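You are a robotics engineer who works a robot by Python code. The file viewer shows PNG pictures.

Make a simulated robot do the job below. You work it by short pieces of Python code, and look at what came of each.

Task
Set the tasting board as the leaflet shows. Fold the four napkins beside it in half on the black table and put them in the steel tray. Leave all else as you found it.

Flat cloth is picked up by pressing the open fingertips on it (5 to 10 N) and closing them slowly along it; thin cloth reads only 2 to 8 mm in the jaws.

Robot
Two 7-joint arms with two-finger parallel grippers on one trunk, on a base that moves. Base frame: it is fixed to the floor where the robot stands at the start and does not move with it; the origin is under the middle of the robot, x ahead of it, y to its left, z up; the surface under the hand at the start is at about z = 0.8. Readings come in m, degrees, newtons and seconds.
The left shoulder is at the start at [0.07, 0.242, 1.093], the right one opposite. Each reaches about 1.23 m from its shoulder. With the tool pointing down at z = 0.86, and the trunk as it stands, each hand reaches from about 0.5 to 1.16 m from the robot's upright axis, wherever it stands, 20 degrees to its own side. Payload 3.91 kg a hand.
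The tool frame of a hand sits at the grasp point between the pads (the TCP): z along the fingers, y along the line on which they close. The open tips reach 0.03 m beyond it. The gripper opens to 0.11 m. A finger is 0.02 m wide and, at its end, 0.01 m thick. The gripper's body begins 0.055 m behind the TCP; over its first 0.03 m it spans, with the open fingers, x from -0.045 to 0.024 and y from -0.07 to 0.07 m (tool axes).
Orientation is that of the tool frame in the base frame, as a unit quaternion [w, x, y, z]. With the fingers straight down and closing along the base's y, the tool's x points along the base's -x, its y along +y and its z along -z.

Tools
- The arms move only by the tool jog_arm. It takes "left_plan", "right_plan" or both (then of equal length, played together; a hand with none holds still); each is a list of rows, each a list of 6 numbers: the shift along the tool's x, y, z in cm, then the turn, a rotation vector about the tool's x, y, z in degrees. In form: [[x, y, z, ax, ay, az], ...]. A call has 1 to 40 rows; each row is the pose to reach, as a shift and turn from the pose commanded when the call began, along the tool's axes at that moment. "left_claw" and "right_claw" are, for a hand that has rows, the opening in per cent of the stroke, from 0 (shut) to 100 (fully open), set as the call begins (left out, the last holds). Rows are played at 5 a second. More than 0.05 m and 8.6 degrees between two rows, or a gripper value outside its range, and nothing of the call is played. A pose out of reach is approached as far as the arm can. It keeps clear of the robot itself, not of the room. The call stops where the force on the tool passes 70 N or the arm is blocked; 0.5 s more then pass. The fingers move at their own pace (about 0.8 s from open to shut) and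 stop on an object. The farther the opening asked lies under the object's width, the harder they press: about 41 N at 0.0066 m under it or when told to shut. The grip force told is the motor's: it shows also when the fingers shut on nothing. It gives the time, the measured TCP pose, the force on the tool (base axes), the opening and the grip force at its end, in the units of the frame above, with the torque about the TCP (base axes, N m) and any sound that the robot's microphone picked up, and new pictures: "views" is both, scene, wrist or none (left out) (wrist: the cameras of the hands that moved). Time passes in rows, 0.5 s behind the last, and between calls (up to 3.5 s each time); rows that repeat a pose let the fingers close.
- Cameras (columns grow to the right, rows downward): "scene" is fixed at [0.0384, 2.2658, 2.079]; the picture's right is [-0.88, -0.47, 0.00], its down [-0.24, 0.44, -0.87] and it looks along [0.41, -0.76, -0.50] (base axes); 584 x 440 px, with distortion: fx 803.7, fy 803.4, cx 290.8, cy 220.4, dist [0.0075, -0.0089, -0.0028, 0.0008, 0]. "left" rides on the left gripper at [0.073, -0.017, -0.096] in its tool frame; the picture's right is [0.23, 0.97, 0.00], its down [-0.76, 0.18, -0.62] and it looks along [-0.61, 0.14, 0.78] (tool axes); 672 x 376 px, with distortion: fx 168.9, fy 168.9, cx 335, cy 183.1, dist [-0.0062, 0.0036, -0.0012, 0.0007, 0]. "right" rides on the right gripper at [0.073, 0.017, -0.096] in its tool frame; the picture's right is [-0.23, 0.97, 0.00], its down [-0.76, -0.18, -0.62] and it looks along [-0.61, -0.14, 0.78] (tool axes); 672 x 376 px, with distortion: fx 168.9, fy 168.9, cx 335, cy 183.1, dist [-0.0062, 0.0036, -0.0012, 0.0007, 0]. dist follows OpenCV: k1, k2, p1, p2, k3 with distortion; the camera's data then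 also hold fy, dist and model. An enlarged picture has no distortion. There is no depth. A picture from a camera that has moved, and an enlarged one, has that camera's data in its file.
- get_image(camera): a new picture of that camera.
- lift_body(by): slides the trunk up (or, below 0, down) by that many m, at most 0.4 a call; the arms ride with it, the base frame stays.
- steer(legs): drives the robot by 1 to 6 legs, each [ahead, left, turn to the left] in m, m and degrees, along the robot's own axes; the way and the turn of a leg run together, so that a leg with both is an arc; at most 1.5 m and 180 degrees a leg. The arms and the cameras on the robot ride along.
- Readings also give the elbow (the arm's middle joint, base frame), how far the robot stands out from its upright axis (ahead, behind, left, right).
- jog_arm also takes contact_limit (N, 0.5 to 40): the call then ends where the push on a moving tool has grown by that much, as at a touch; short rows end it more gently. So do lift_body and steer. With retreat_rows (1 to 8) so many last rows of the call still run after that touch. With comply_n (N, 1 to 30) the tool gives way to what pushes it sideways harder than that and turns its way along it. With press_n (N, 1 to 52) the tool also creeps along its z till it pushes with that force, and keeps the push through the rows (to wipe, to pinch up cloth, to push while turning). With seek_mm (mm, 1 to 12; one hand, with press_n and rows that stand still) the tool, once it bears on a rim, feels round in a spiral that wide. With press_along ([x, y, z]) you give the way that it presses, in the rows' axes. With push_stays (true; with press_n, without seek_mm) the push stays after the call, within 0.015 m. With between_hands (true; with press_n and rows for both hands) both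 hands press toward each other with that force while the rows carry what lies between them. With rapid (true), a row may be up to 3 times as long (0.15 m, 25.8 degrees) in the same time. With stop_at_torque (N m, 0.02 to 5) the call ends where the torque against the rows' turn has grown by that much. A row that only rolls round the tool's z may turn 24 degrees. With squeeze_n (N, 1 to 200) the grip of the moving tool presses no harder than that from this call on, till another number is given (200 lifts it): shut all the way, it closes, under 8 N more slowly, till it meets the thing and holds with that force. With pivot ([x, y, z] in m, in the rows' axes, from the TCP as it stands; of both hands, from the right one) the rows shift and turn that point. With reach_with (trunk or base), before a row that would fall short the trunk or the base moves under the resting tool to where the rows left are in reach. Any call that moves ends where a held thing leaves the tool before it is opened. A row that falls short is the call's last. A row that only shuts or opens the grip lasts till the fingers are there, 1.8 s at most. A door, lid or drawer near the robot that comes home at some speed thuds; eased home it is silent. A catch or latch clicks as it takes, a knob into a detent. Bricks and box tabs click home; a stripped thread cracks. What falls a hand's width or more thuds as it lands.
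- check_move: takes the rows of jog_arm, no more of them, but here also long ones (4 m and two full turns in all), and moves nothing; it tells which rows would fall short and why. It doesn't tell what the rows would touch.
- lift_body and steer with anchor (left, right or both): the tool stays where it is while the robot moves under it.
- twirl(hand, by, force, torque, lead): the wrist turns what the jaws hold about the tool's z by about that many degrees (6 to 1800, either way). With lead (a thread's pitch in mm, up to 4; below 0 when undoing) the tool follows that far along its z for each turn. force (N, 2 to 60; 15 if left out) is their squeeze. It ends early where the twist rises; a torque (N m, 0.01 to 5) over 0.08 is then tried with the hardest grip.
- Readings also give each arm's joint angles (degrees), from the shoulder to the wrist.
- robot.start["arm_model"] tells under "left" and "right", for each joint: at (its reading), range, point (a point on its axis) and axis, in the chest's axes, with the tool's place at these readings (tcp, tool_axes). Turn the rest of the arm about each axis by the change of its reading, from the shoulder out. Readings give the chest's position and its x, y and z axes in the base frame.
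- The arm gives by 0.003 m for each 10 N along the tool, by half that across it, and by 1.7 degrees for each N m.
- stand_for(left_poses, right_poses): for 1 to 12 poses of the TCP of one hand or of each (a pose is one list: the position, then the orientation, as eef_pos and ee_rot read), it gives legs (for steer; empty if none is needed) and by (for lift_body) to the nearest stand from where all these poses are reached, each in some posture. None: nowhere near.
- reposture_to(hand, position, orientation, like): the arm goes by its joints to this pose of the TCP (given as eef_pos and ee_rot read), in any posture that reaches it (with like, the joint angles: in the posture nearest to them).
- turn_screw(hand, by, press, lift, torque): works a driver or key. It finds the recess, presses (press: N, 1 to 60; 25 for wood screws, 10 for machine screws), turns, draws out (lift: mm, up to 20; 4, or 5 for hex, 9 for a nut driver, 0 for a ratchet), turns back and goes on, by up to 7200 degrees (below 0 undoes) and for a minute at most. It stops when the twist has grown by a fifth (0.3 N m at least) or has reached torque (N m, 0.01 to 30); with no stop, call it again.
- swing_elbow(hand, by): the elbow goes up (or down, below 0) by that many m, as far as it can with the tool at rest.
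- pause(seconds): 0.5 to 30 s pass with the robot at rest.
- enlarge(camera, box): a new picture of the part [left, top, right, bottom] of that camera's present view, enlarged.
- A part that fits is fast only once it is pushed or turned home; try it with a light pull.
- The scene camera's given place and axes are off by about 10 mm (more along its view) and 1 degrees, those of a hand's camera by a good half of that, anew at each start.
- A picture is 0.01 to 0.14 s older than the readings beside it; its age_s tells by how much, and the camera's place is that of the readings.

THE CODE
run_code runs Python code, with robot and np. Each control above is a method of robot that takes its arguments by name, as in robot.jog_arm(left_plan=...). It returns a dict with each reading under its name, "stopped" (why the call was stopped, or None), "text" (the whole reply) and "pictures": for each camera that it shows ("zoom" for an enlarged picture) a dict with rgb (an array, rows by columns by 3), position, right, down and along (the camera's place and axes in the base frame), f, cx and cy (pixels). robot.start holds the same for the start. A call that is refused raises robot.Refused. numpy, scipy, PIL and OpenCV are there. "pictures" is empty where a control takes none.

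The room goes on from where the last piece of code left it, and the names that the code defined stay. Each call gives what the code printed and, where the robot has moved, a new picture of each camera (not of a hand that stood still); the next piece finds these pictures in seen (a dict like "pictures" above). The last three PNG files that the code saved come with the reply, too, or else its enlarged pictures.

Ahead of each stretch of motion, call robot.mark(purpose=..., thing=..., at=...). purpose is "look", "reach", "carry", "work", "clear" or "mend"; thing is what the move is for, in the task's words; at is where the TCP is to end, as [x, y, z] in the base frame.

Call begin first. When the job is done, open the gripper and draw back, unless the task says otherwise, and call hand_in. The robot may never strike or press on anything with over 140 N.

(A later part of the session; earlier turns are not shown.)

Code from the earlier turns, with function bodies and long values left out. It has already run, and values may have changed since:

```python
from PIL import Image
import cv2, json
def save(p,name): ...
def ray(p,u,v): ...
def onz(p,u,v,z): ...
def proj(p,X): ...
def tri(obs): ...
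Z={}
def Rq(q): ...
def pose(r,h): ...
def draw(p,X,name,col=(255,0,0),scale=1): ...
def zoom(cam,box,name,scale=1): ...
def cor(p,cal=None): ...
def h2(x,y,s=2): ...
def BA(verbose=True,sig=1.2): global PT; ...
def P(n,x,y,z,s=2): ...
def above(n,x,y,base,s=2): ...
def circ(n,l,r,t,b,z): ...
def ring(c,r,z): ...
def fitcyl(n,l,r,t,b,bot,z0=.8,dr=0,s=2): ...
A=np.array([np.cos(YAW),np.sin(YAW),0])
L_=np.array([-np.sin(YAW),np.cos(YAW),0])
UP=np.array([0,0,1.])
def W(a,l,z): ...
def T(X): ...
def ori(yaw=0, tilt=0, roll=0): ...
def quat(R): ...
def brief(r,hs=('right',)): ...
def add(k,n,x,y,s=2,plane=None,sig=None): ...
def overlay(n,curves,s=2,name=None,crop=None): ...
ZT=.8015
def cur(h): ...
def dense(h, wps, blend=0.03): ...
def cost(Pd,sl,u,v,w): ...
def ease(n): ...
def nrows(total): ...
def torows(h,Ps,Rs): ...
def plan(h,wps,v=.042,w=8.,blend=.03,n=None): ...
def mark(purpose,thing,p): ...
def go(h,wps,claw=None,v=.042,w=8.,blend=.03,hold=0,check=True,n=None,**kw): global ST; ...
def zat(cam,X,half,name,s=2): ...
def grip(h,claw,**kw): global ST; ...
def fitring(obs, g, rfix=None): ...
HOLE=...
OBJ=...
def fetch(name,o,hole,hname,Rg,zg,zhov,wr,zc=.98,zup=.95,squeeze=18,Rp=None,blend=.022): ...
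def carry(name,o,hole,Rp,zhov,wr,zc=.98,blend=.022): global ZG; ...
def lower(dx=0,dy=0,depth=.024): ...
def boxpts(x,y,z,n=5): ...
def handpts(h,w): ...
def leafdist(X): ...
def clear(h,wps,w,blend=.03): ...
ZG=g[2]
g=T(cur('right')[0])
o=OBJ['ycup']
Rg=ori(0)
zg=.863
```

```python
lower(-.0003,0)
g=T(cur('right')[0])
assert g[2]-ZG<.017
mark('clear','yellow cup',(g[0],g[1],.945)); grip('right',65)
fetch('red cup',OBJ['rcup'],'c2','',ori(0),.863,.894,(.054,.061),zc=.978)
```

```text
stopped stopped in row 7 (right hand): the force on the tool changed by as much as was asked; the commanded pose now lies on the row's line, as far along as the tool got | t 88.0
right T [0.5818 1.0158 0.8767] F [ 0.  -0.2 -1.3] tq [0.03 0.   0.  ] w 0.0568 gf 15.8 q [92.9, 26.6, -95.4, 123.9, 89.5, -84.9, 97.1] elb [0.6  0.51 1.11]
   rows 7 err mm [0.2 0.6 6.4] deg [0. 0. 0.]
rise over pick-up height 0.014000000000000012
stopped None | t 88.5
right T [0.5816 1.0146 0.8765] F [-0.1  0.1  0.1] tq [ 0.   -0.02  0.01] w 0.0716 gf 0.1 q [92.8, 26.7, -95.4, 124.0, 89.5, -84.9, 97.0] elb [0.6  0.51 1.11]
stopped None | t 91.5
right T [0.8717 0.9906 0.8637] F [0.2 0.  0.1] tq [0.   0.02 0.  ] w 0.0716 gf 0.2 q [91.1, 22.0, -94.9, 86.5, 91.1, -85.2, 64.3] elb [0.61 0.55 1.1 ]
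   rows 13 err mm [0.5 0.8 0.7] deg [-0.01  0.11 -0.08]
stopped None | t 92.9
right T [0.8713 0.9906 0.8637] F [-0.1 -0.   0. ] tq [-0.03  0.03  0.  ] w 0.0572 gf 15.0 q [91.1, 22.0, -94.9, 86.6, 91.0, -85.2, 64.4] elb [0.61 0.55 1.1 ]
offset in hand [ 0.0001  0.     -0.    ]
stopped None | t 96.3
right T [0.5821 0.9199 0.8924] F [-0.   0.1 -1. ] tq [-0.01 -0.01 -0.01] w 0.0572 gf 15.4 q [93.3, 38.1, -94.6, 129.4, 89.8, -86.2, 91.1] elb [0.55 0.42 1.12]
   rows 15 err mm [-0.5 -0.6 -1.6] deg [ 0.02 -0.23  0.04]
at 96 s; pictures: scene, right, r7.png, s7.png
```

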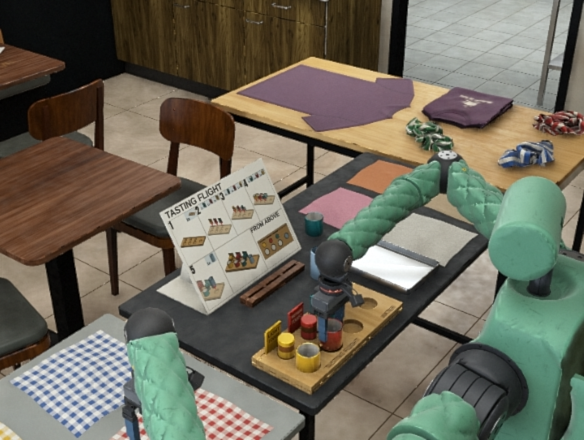

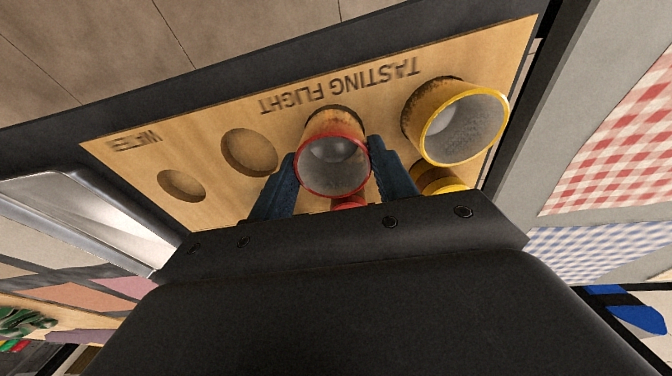

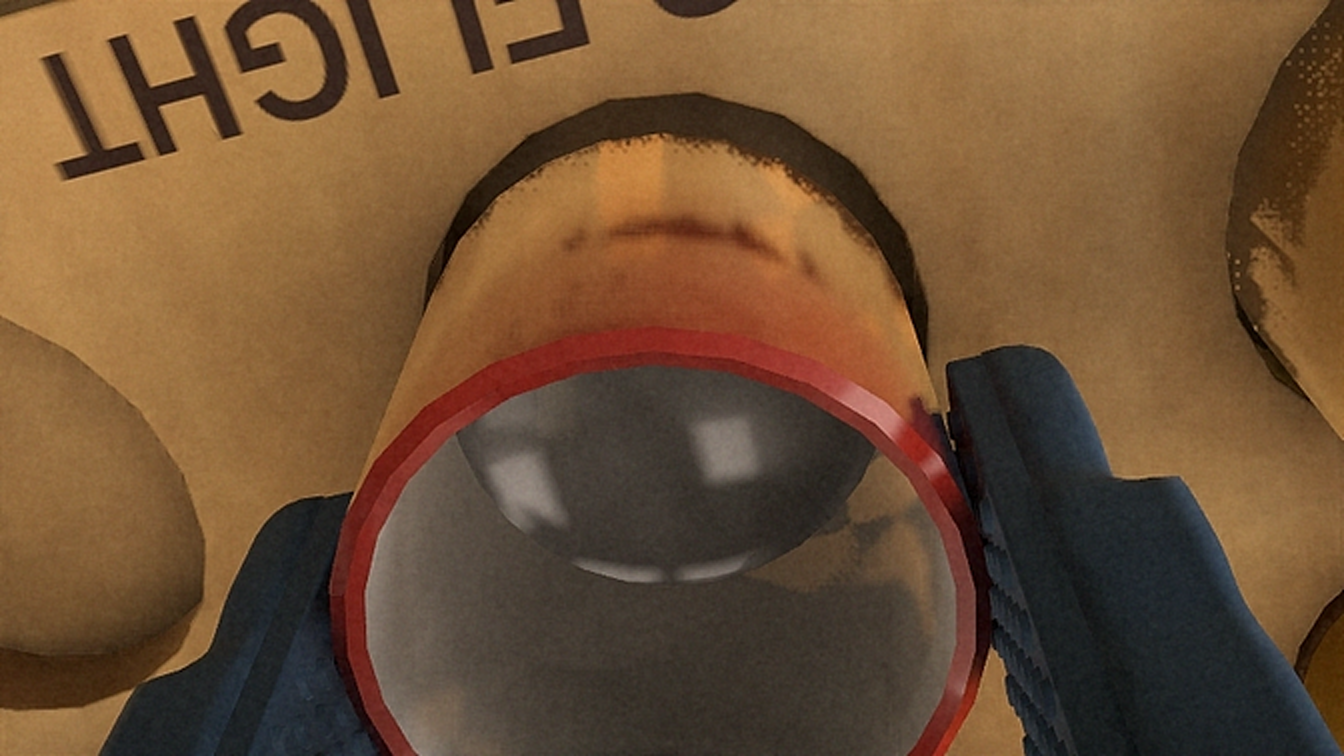

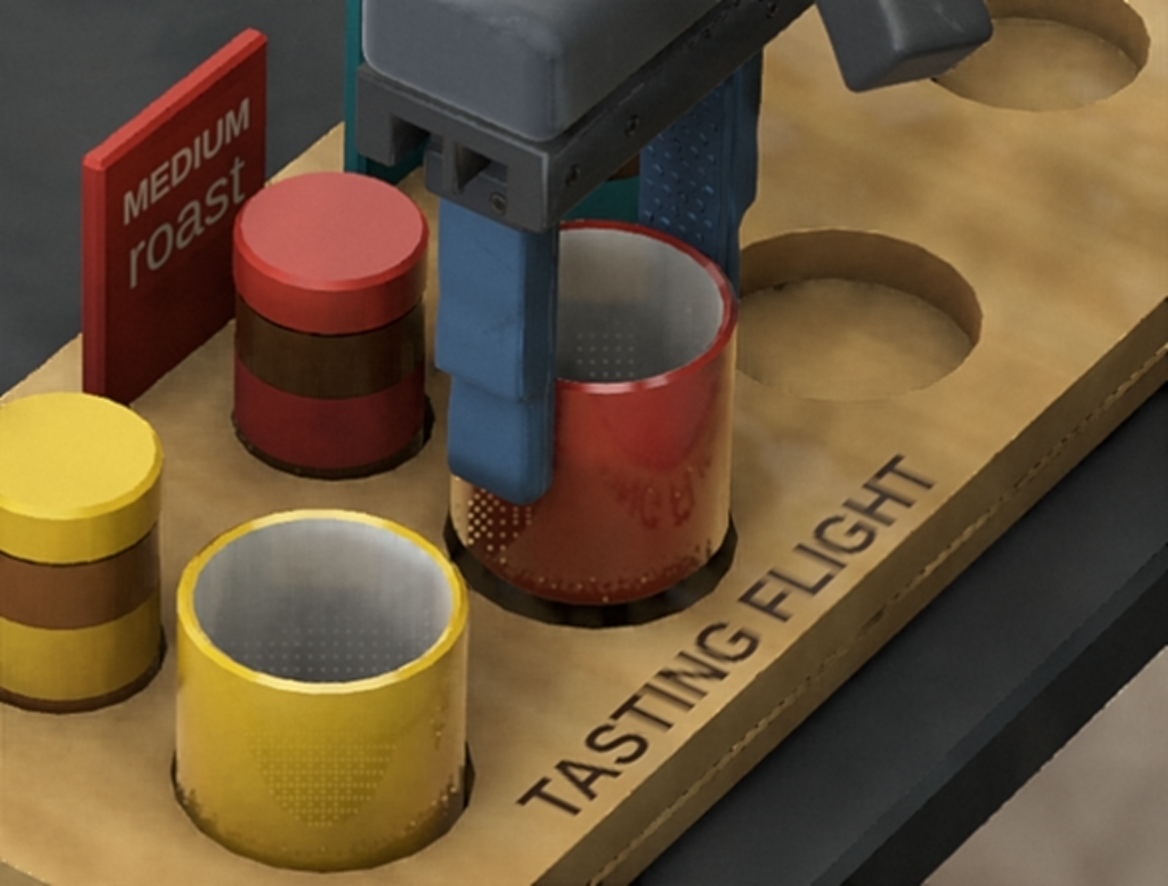

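```python
lower(0,.0003)
g=T(cur('right')[0])
assert g[2]-ZG<.017
mark('clear','red cup',(g[0],g[1],.945)); grip('right',65)
x,e=fitcyl('scup2',336,520,117,209,359,dr=.001,z0=ZT); o=T([x[0],x[1],ZT+x[3]]); print(o,e)
o=o[:2]; Rg=ori(0)
wps=[((g[0],g[1],.955),None),((.87,.50,.955),Rg),((*o,.94),Rg),((*o,.905),Rg)]
clear('right',wps+[((*o,.863),Rg)],.072,.025)
mark('reach','teal cup',(*o,.863))
go('right',wps,blend=.025)
zat('right',W(*o,.857),80,'r7')
```

```text
stopped stopped in row 6 (right hand): the force on the tool changed by as much as was asked; the commanded pose now lies on the row's line, as far along as the tool got | t 98.0
right T [0.5829 0.9207 0.8778] F [ 0.3 -0.1 -0.9] tq [-0.01  0.04  0.  ] w 0.0572 gf 15.7 q [92.1, 38.0, -95.2, 129.3, 88.2, -85.8, 91.1] elb [0.55 0.42 1.11]
   rows 7 err mm [0.8 0.5 9.4] deg [0. 0. 0.]
rise over pick-up height 0.014100000000000001
stopped None | t 98.6
right T [0.5822 0.9204 0.8776] F [ 0.4  0.3 -0.2] tq [-0.03  0.05  0.  ] w 0.0712 gf 0.2 q [92.1, 38.0, -95.2, 129.3, 88.2, -85.8, 91.1] elb [0.55 0.42 1.11]
[0.9604 0.4608 0.8569] [-0.4  0.4  0.7 -0.7 -0. ]
leaflet clearance 0.0312 at [0.9604 0.4608 0.8715] lowest 0.833
stopped None | t 102.8
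right T [0.9613 0.4601 0.9064] F [0.2 0.1 0. ] tq [-0.02  0.03  0.  ] w 0.0712 gf 0.1 q [91.9, 50.6, -92.3, 70.2, 91.3, -89.1, 19.4] elb [0.47 0.33 1.11]
   rows 19 err mm [ 0.9 -0.7  1.4] deg [ 0.01 -0.11  0.04]
at 103 s; pictures: scene, right, r7.png
```

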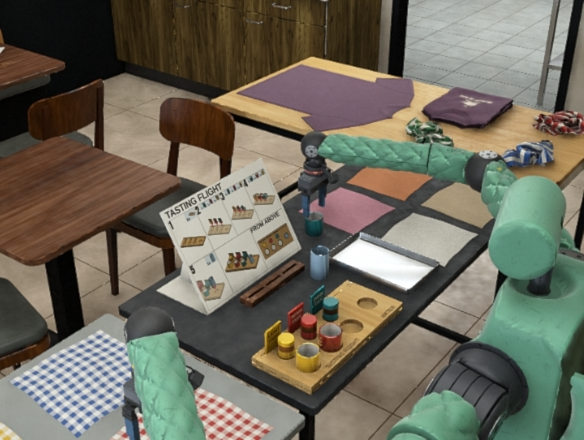

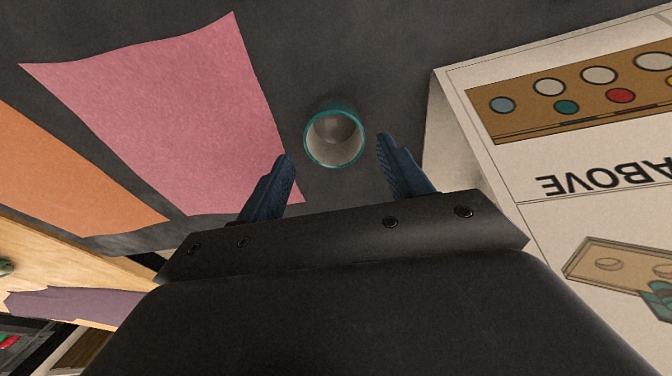

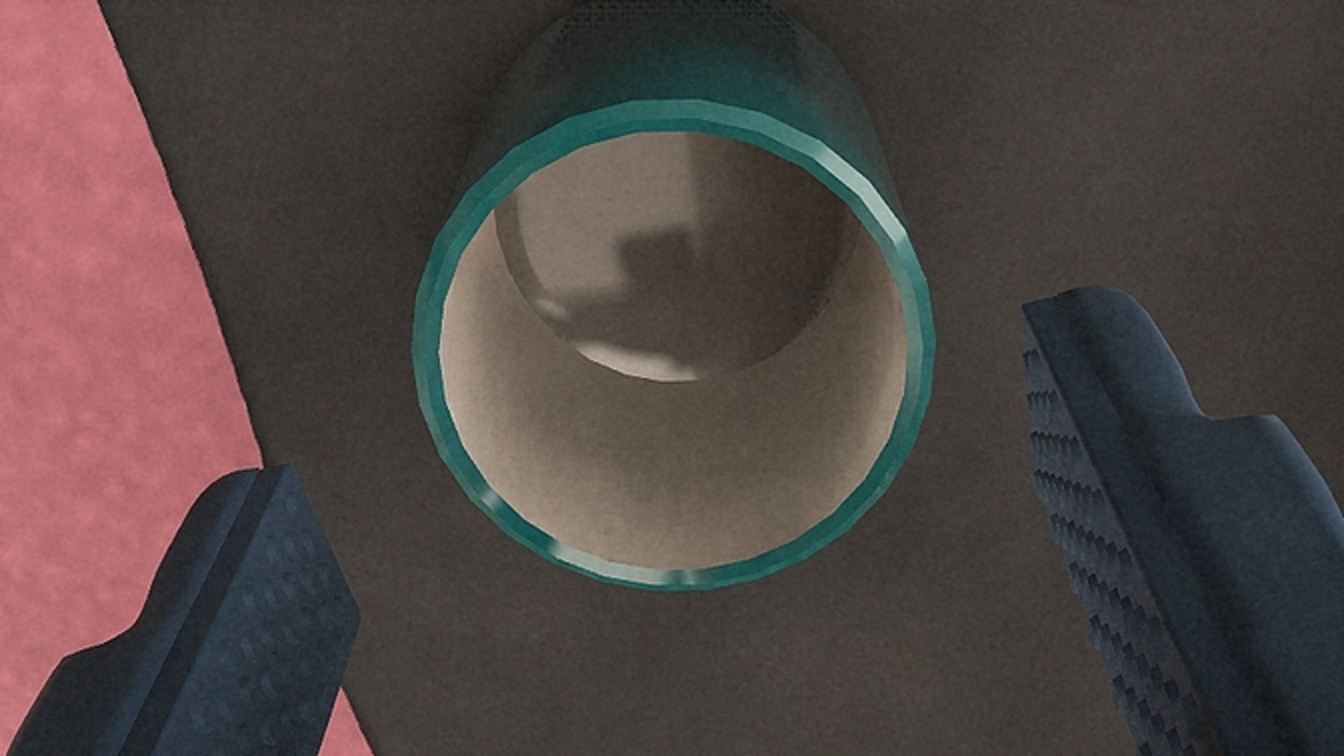

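```python
zoom('right',[0,0,320,240],'rpink',2)
f=fitring([('r7',412,936,99,591),('scup2',336,520,117,209)],(.96,.46,.857)); print(f)
o=f[0][:2]; assert np.linalg.norm(o-[.9604,.4608])<.003
go('right',[((*o,.863),Rg)],v=.02)
grip('right',0,squeeze_n=18)
g=T(cur('right')[0]); clear('right',[((g[0],g[1],.978),None),((*HOLE['c3'],.978),Rg)],.058,.022)
carry('teal cup',o,'c3',Rg,.894,(.054,.061),zc=.978)
```

```text
(array([0.9597, 0.461 , 0.8568]), np.float64(0.0287), array([-0.5,  0.9,  0.6,  0.4,  2.2,  0.5,  2.3, -0.3]))
stopped None | t 104.1
right T [0.96   0.4614 0.863 ] F [ 0.2 -0.2 -0.1] tq [0.04 0.01 0.01] w 0.0712 gf 0.0 q [89.6, 50.6, -93.5, 70.4, 90.8, -85.8, 19.6] elb [0.47 0.33 1.09]
   rows 4 err mm [0.3 0.4 0. ] deg [ 0.01 -0.11  0.04]
stopped None | t 105.4
right T [0.9597 0.462  0.8631] F [-0.1  0.4 -0.2] tq [0.01 0.05 0.01] w 0.0572 gf 15.9 q [89.6, 50.5, -93.5, 70.3, 90.8, -86.1, 19.6] elb [0.47 0.33 1.09]
leaflet clearance 0.0298 at [0.9597 0.462  0.8631] lowest 0.833
offset in hand [-0. -0.  0.]
stopped None | t 110.1
right T [0.5825 0.8256 0.894 ] F [ 0.2 -0.2 -1.1] tq [0.01 0.03 0.01] w 0.0572 gf 16.8 q [93.1, 49.9, -94.5, 132.8, 89.5, -86.7, 82.6] elb [0.47 0.33 1.11]
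   rows 21 err mm [ 0.  -0.1  0. ] deg [ 0.24 -0.1  -0.08]
at 110 s; pictures: scene, right, rpink.png, r7.png, s7.png
```

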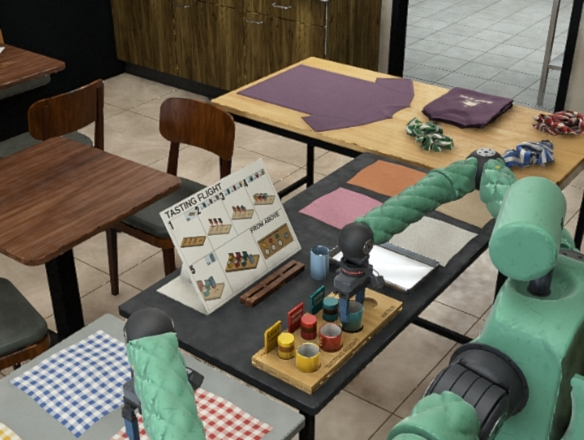

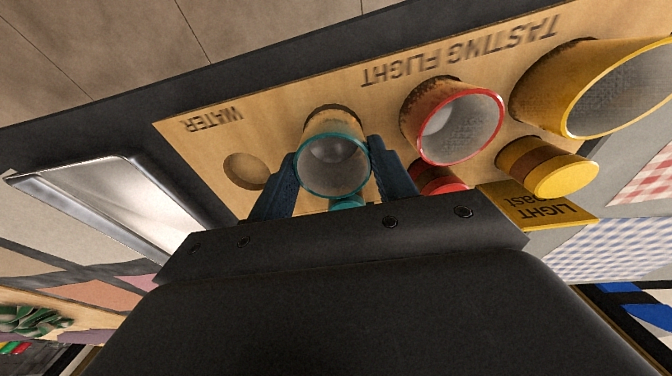

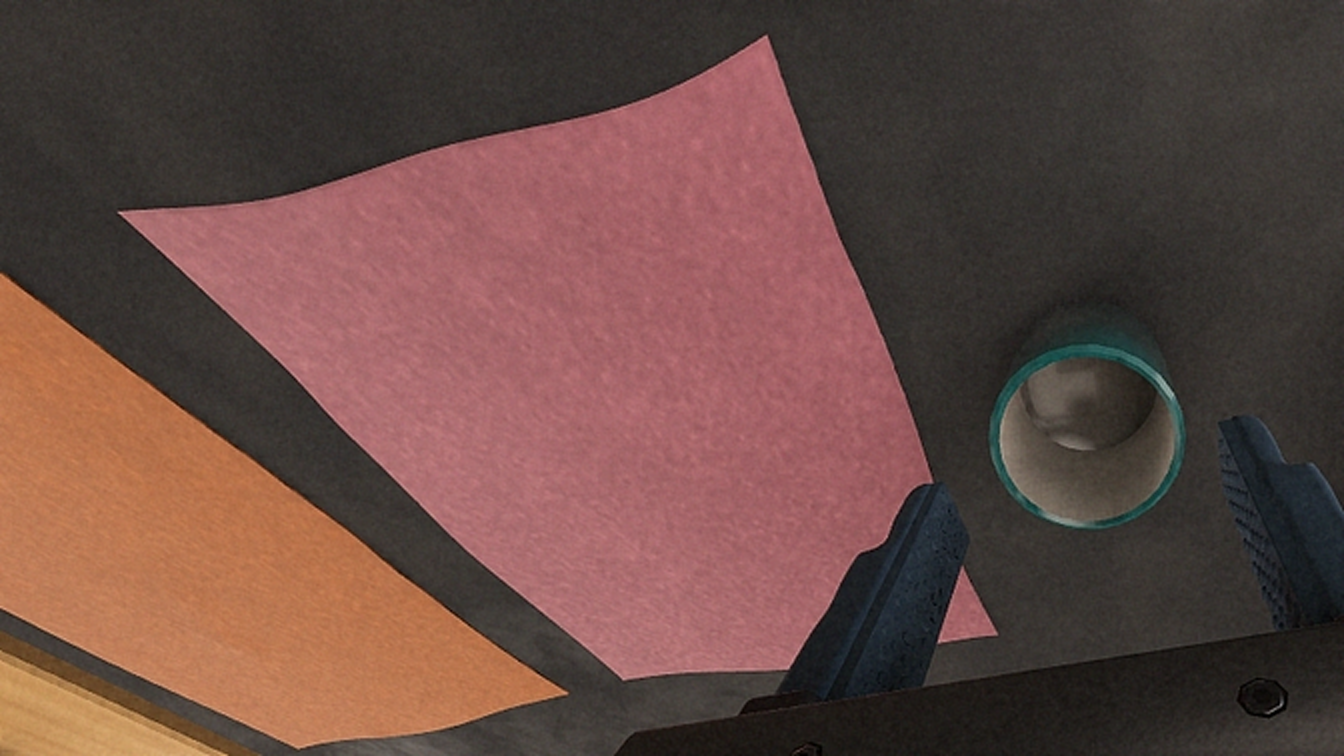

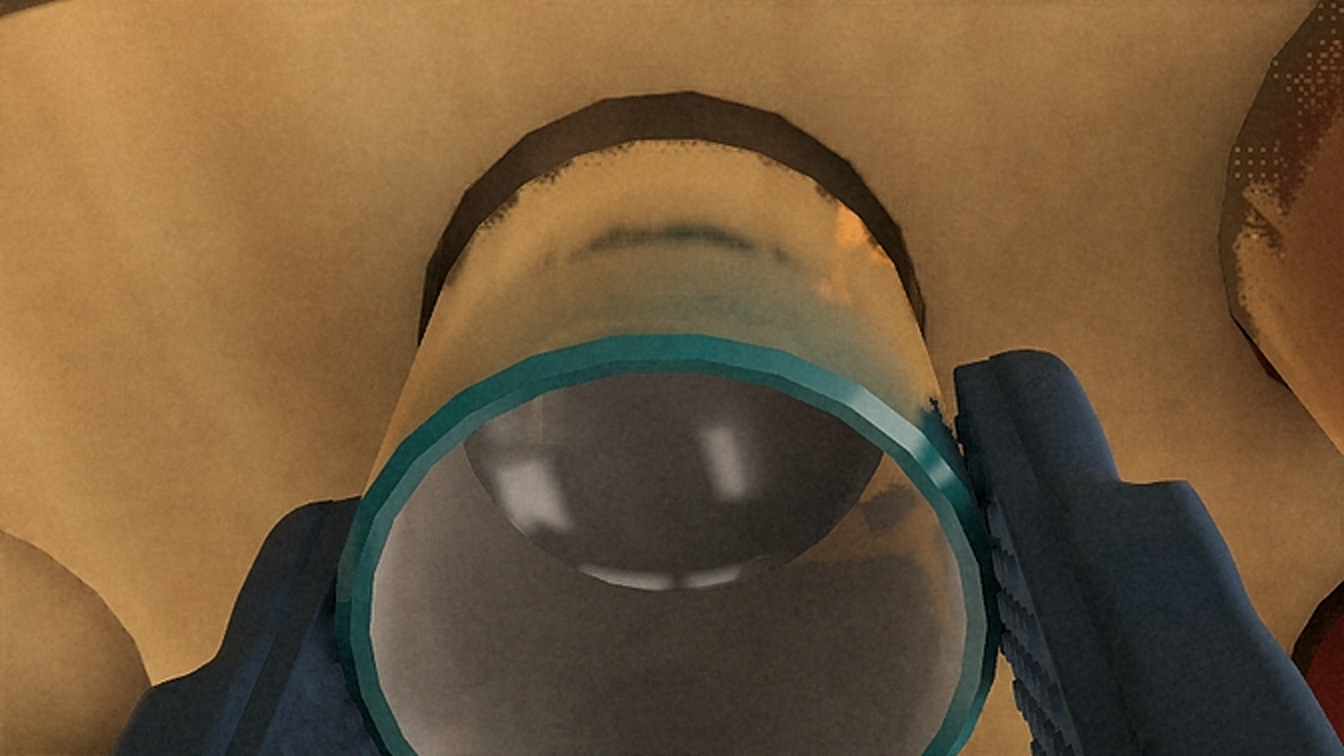

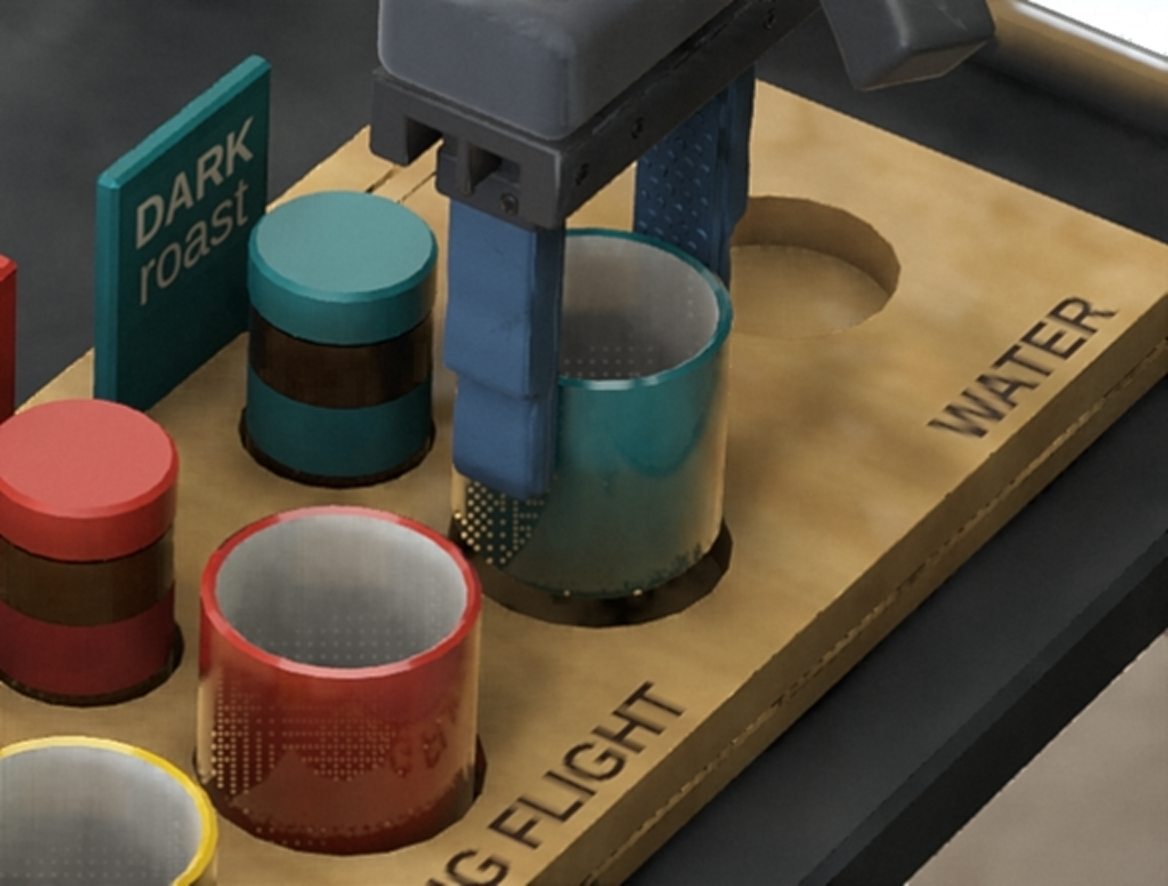

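```python
lower(-.0006,-.0004)
g=T(cur('right')[0])
assert g[2]-ZG<.017
mark('clear','teal cup',(g[0],g[1],.945)); grip('right',63)
fetch('water glass',OBJ['glass'],'w','',ori(0),.886,.917,(.048,.055),zc=.95,zup=.955,squeeze=15)
```

```text
stopped stopped in row 7 (right hand): the force on the tool changed by as much as was asked; the commanded pose now lies on the row's line, as far along as the tool got | t 111.9
right T [0.5822 0.8259 0.8769] F [-0.2 -0.1  0.6] tq [0.05 0.02 0.01] w 0.0572 gf 16.1 q [91.7, 49.9, -95.2, 132.7, 87.7, -85.9, 82.7] elb [0.47 0.33 1.1 ]
   rows 7 err mm [0.3 0.7 6.9] deg [0. 0. 0.]
rise over pick-up height 0.013800000000000034
stopped None | t 112.4
right T [0.5815 0.8256 0.8767] F [ 0.1  0.  -0.1] tq [0.02 0.   0.  ] w 0.0692 gf 0.1 q [91.6, 49.9, -95.2, 132.8, 87.7, -86.0, 82.8] elb [0.47 0.33 1.1 ]
stopped None | t 115.4
right T [0.8065 0.6507 0.8864] F [ 0.1 -0.1  0.1] tq [0.02 0.01 0.01] w 0.0692 gf 0.1 q [91.1, 54.9, -93.4, 103.4, 89.7, -87.1, 48.3] elb [0.44 0.3  1.1 ]
   rows 13 err mm [0.6 0.  0.4] deg [-0.11 -0.12  0.04]
stopped None | t 117.3
right T [0.8064 0.651  0.8873] F [ 0.1 -0.3  0. ] tq [-0.06  0.05  0.  ] w 0.0516 gf 12.2 q [91.1, 54.9, -93.3, 103.4, 89.6, -87.3, 48.4] elb [0.44 0.3  1.1 ]
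offset in hand [0.0005 0.     0.    ]
stopped None | t 119.8
right T [0.6043 0.7145 0.9164] F [-0.2 -0.1 -0.8] tq [ 0.01 -0.02  0.  ] w 0.0516 gf 12.7 q [92.8, 62.3, -91.9, 131.2, 91.0, -89.3, 68.7] elb [0.38 0.26 1.11]
   rows 10 err mm [-0.4 -1.  -0.6] deg [0.   0.   0.04]
at 120 s; pictures: scene, right, r7.png, s7.png
```

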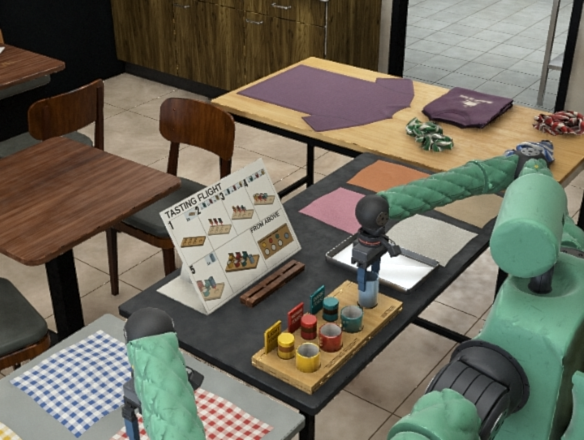

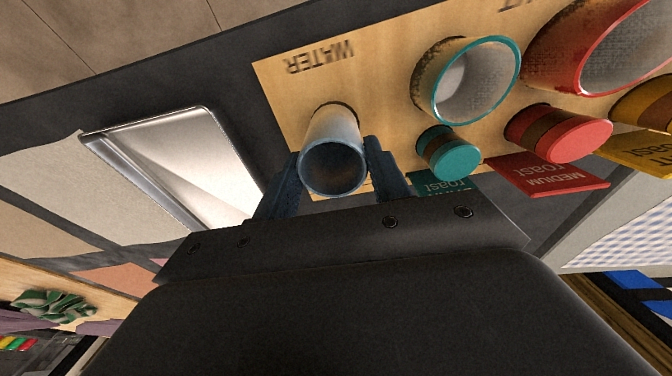

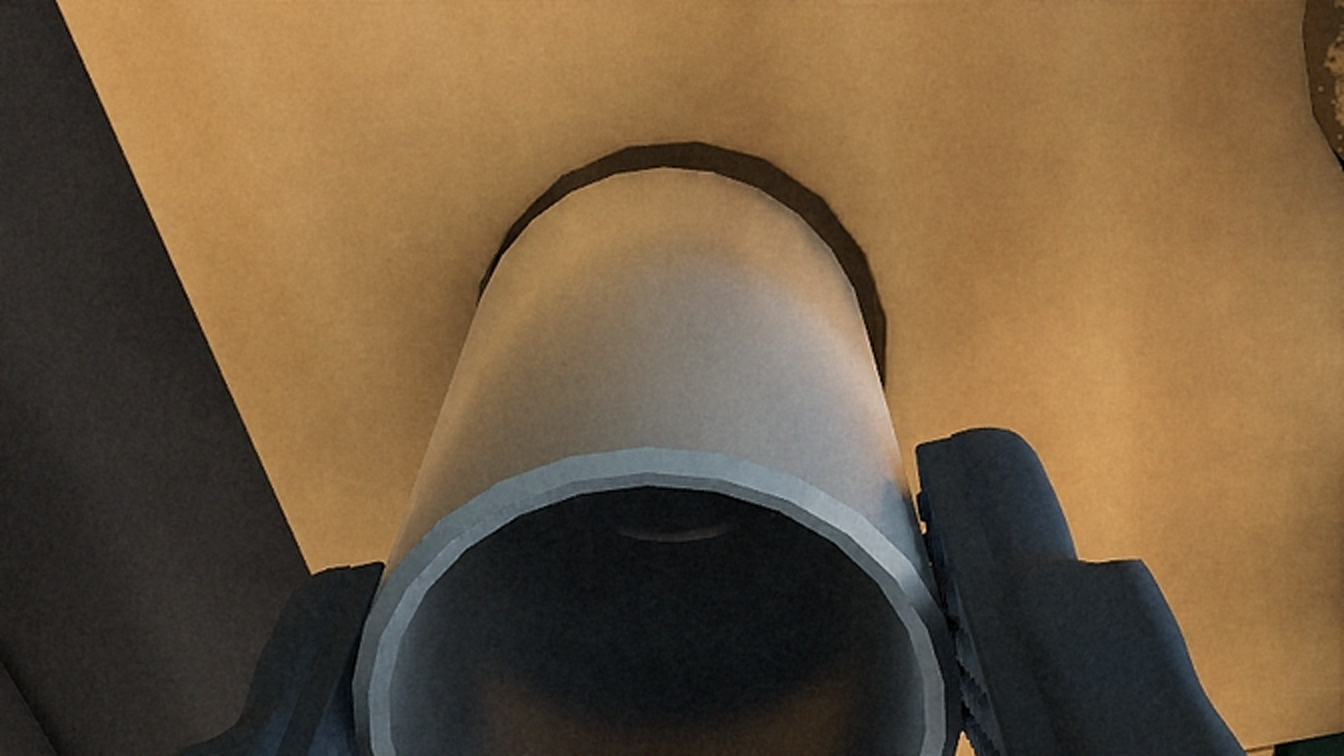

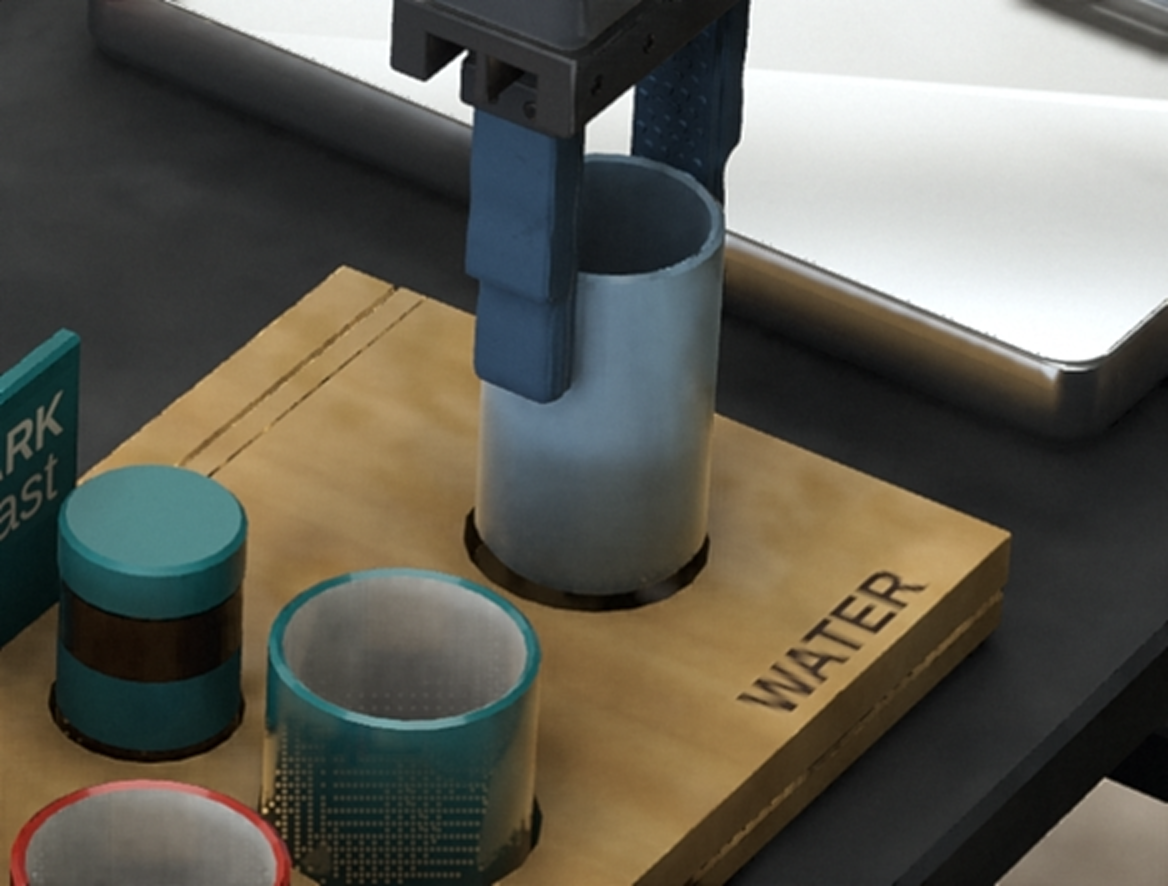

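```python
lower(.0004,.0011)
zat('scene',W(.95,.14,.8),75,'sn1'); zat('scene',W(.68,.3,.8),85,'sn2')
```

```text
stopped stopped in row 6 (right hand): the force on the tool changed by as much as was asked; the commanded pose now lies on the row's line, as far along as the tool got | t 121.5
right T [0.6053 0.7164 0.9012] F [0.1 0.1 0.7] tq [-0.08 -0.04 -0.01] w 0.0516 gf 12.7 q [91.3, 62.0, -92.3, 131.1, 89.4, -88.6, 68.8] elb [0.38 0.26 1.11]
   rows 7 err mm [0.6 0.8 8.8] deg [0. 0. 0.]
rise over pick-up height 0.013900000000000023
at 122 s; pictures: scene, right, sn1.png, sn2.png
```

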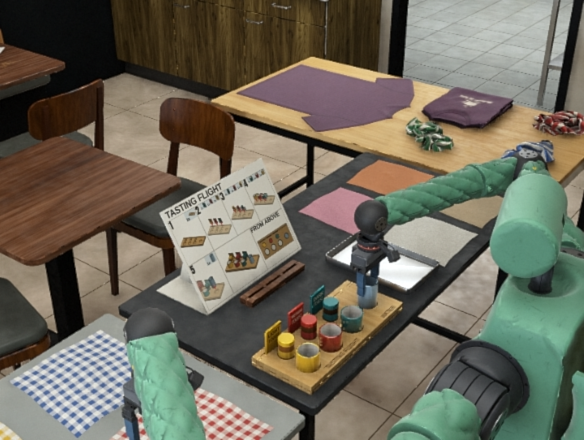

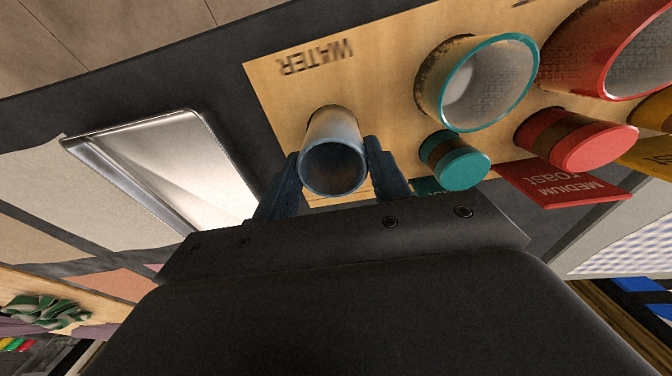

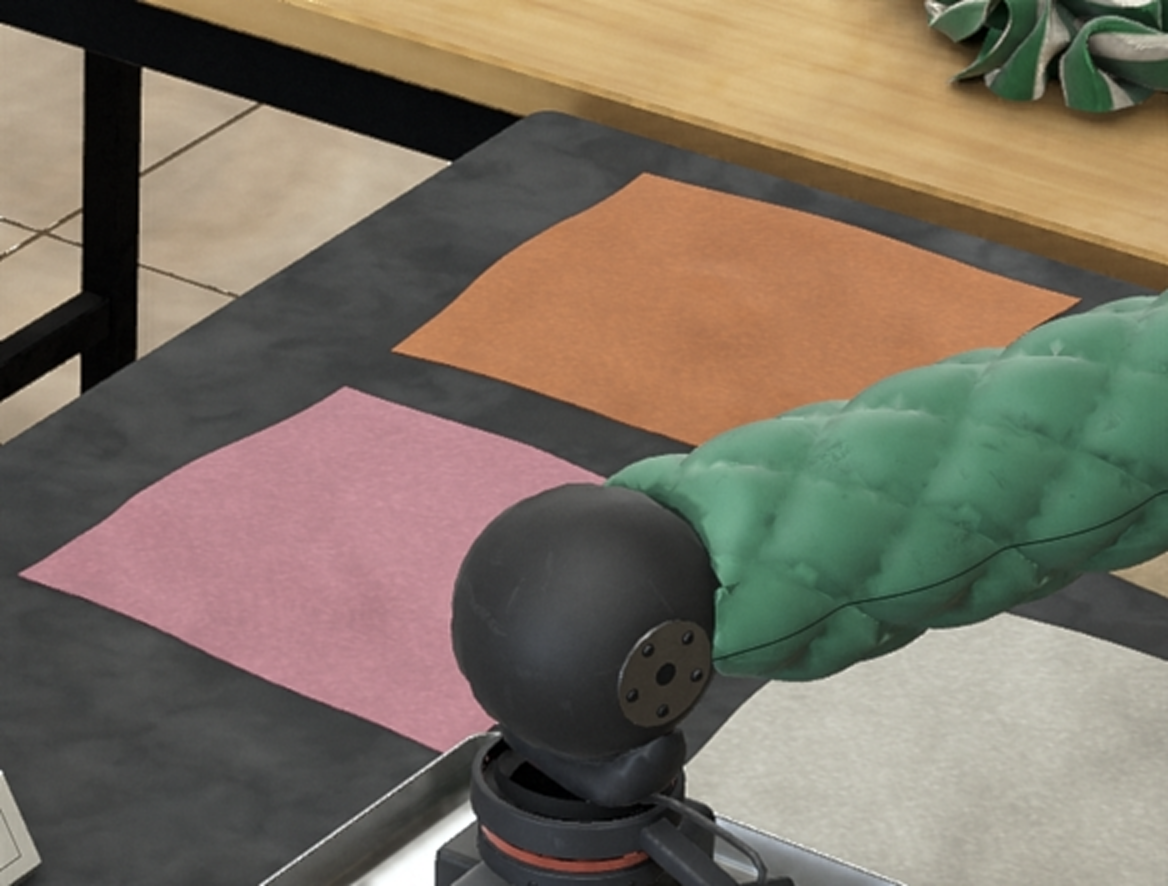

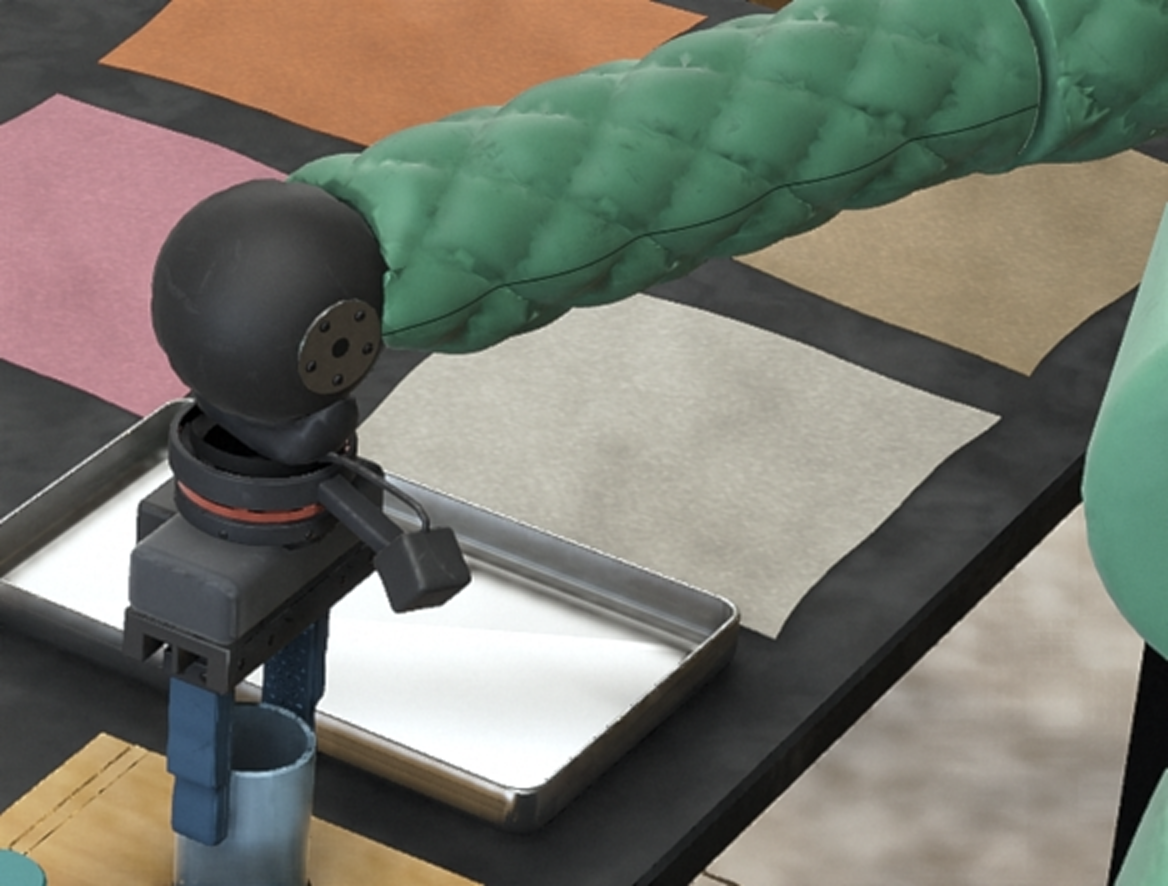

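```python
def ortho(n,a0,a1,l0,l1,z=.802,res=1000,grid=True,name=None):
    p=cor(Z[n] if isinstance(n,str) else n)
    aa=np.arange(a1,a0,-1/res); ll=np.arange(l1,l0,-1/res)
    X=aa[:,None,None]*A+ll[None,:,None]*L_+z*UP
    d=(X.reshape(-1,3)-p['position'])@p['along']
    uv=proj(p,X.reshape(-1,3)); uv[d<.01]=-9; uv=uv.reshape(len(aa),len(ll),2).astype(np.float32)
    im=cv2.remap(p['rgb'].astype(np.uint8),uv[...,0],uv[...,1],cv2.INTER_CUBIC)
    if grid:
        ov=im.copy()
        for a in np.arange(np.ceil(a0*20)/20,a1,.05):
            y=int(round((a1-a)*res)); cv2.line(ov,(0,y),(im.shape[1],y),(0,255,255),1); cv2.putText(im,'%.2f'%a,(2,y-2),0,.4,(0,255,0),1)
        for l in np.arange(np.ceil(l0*20)/20,l1,.05):
            x=int(round((l1-l)*res)); cv2.line(ov,(x,0),(x,im.shape[0]),(0,255,255),1); cv2.putText(im,'%.2f'%l,(x+2,12),0,.4,(0,255,0),1)
        im=cv2.addWeighted(im,.72,ov,.28,0)
    if name: Image.fromarray(im).save(name+'.png')
    return im
ortho('s0',.48,1.16,-.16,.66,res=1300,name='a')
ortho('r1',.48,.9,-.16,.45,res=1600,name='b')
zn=.8015
NAP={'white':[P('r1',350.5,67,zn,1),P('r1',632,29,zn,1),P('l1',380,275,zn,1),P('r1',373,290,zn,1)],
 'tan':[P('r1',45,85,zn,1),P('r1',302.5,82,zn,1),P('r1',327.5,297,zn,1),P('r1',160,298,zn,1)],
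 'pink':[P('rpink',117,211,zn),P('rpink',768,35,zn),P('rpink',998,634,zn),P('rpink',623,680,zn)],
 'orange':[P('sn1',1081,299,zn),P('s0',318,168,zn,1),P('sn1',391,350,zn),P('sn1',644,172,zn)]}
for k,v in NAP.items(): print(k,T(v)[:,:2].round(3).tolist())
print('pink scene',T([P('sn1',18,574,zn),P('sn1',346,386,zn)]))
print('white scene',T([P('sn2',1002,417,zn),P('sn2',778,639,zn)]))
b=P('sn2',522,832,ZT); print(T(b),T(above('sn2',522,797,b)))
for z in(.82,.825): print(z,T([P('s0',193,253,z,1),P('sn2',737,607,z),P('sn2',527,795,z)]), T([P('r0',383,43,z,1),P('r0',613,26,z,1),P('r0',400,306,z,1)]))
```

```text
white [[0.545, 0.163], [0.541, 0.387], [0.764, 0.391], [0.774, 0.162]]
tan [[0.533, -0.105], [0.551, 0.12], [0.78, 0.1], [0.763, -0.126]]
pink [[0.837, 0.175], [0.85, 0.399], [1.078, 0.383], [1.065, 0.157]]
orange [[0.844, -0.117], [0.837, 0.111], [1.068, 0.115], [1.075, -0.113]]
pink scene [[1.0785 0.383  0.8015]
 [1.0644 0.1566 0.8015]]
white scene [[0.5434 0.1658 0.8015]
 [0.5382 0.3933 0.8015]]
[0.5539 0.5834 0.8015] [0.555  0.584  0.8184]
0.82 [[0.8315 0.4006 0.82  ]
 [0.5517 0.4081 0.82  ]
 [0.553  0.5837 0.82  ]] [[0.5454 0.4117 0.82  ]
 [0.5509 0.5851 0.82  ]
 [0.8386 0.5846 0.82  ]]
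0.825 [[0.8271 0.408  0.825 ]
 [0.5484 0.4154 0.825 ]
 [0.5497 0.5903 0.825 ]] [[0.5454 0.408  0.825 ]
 [0.5509 0.5787 0.825 ]
 [0.8339 0.5782 0.825 ]]
at 122 s; pictures: a.png, b.png
```

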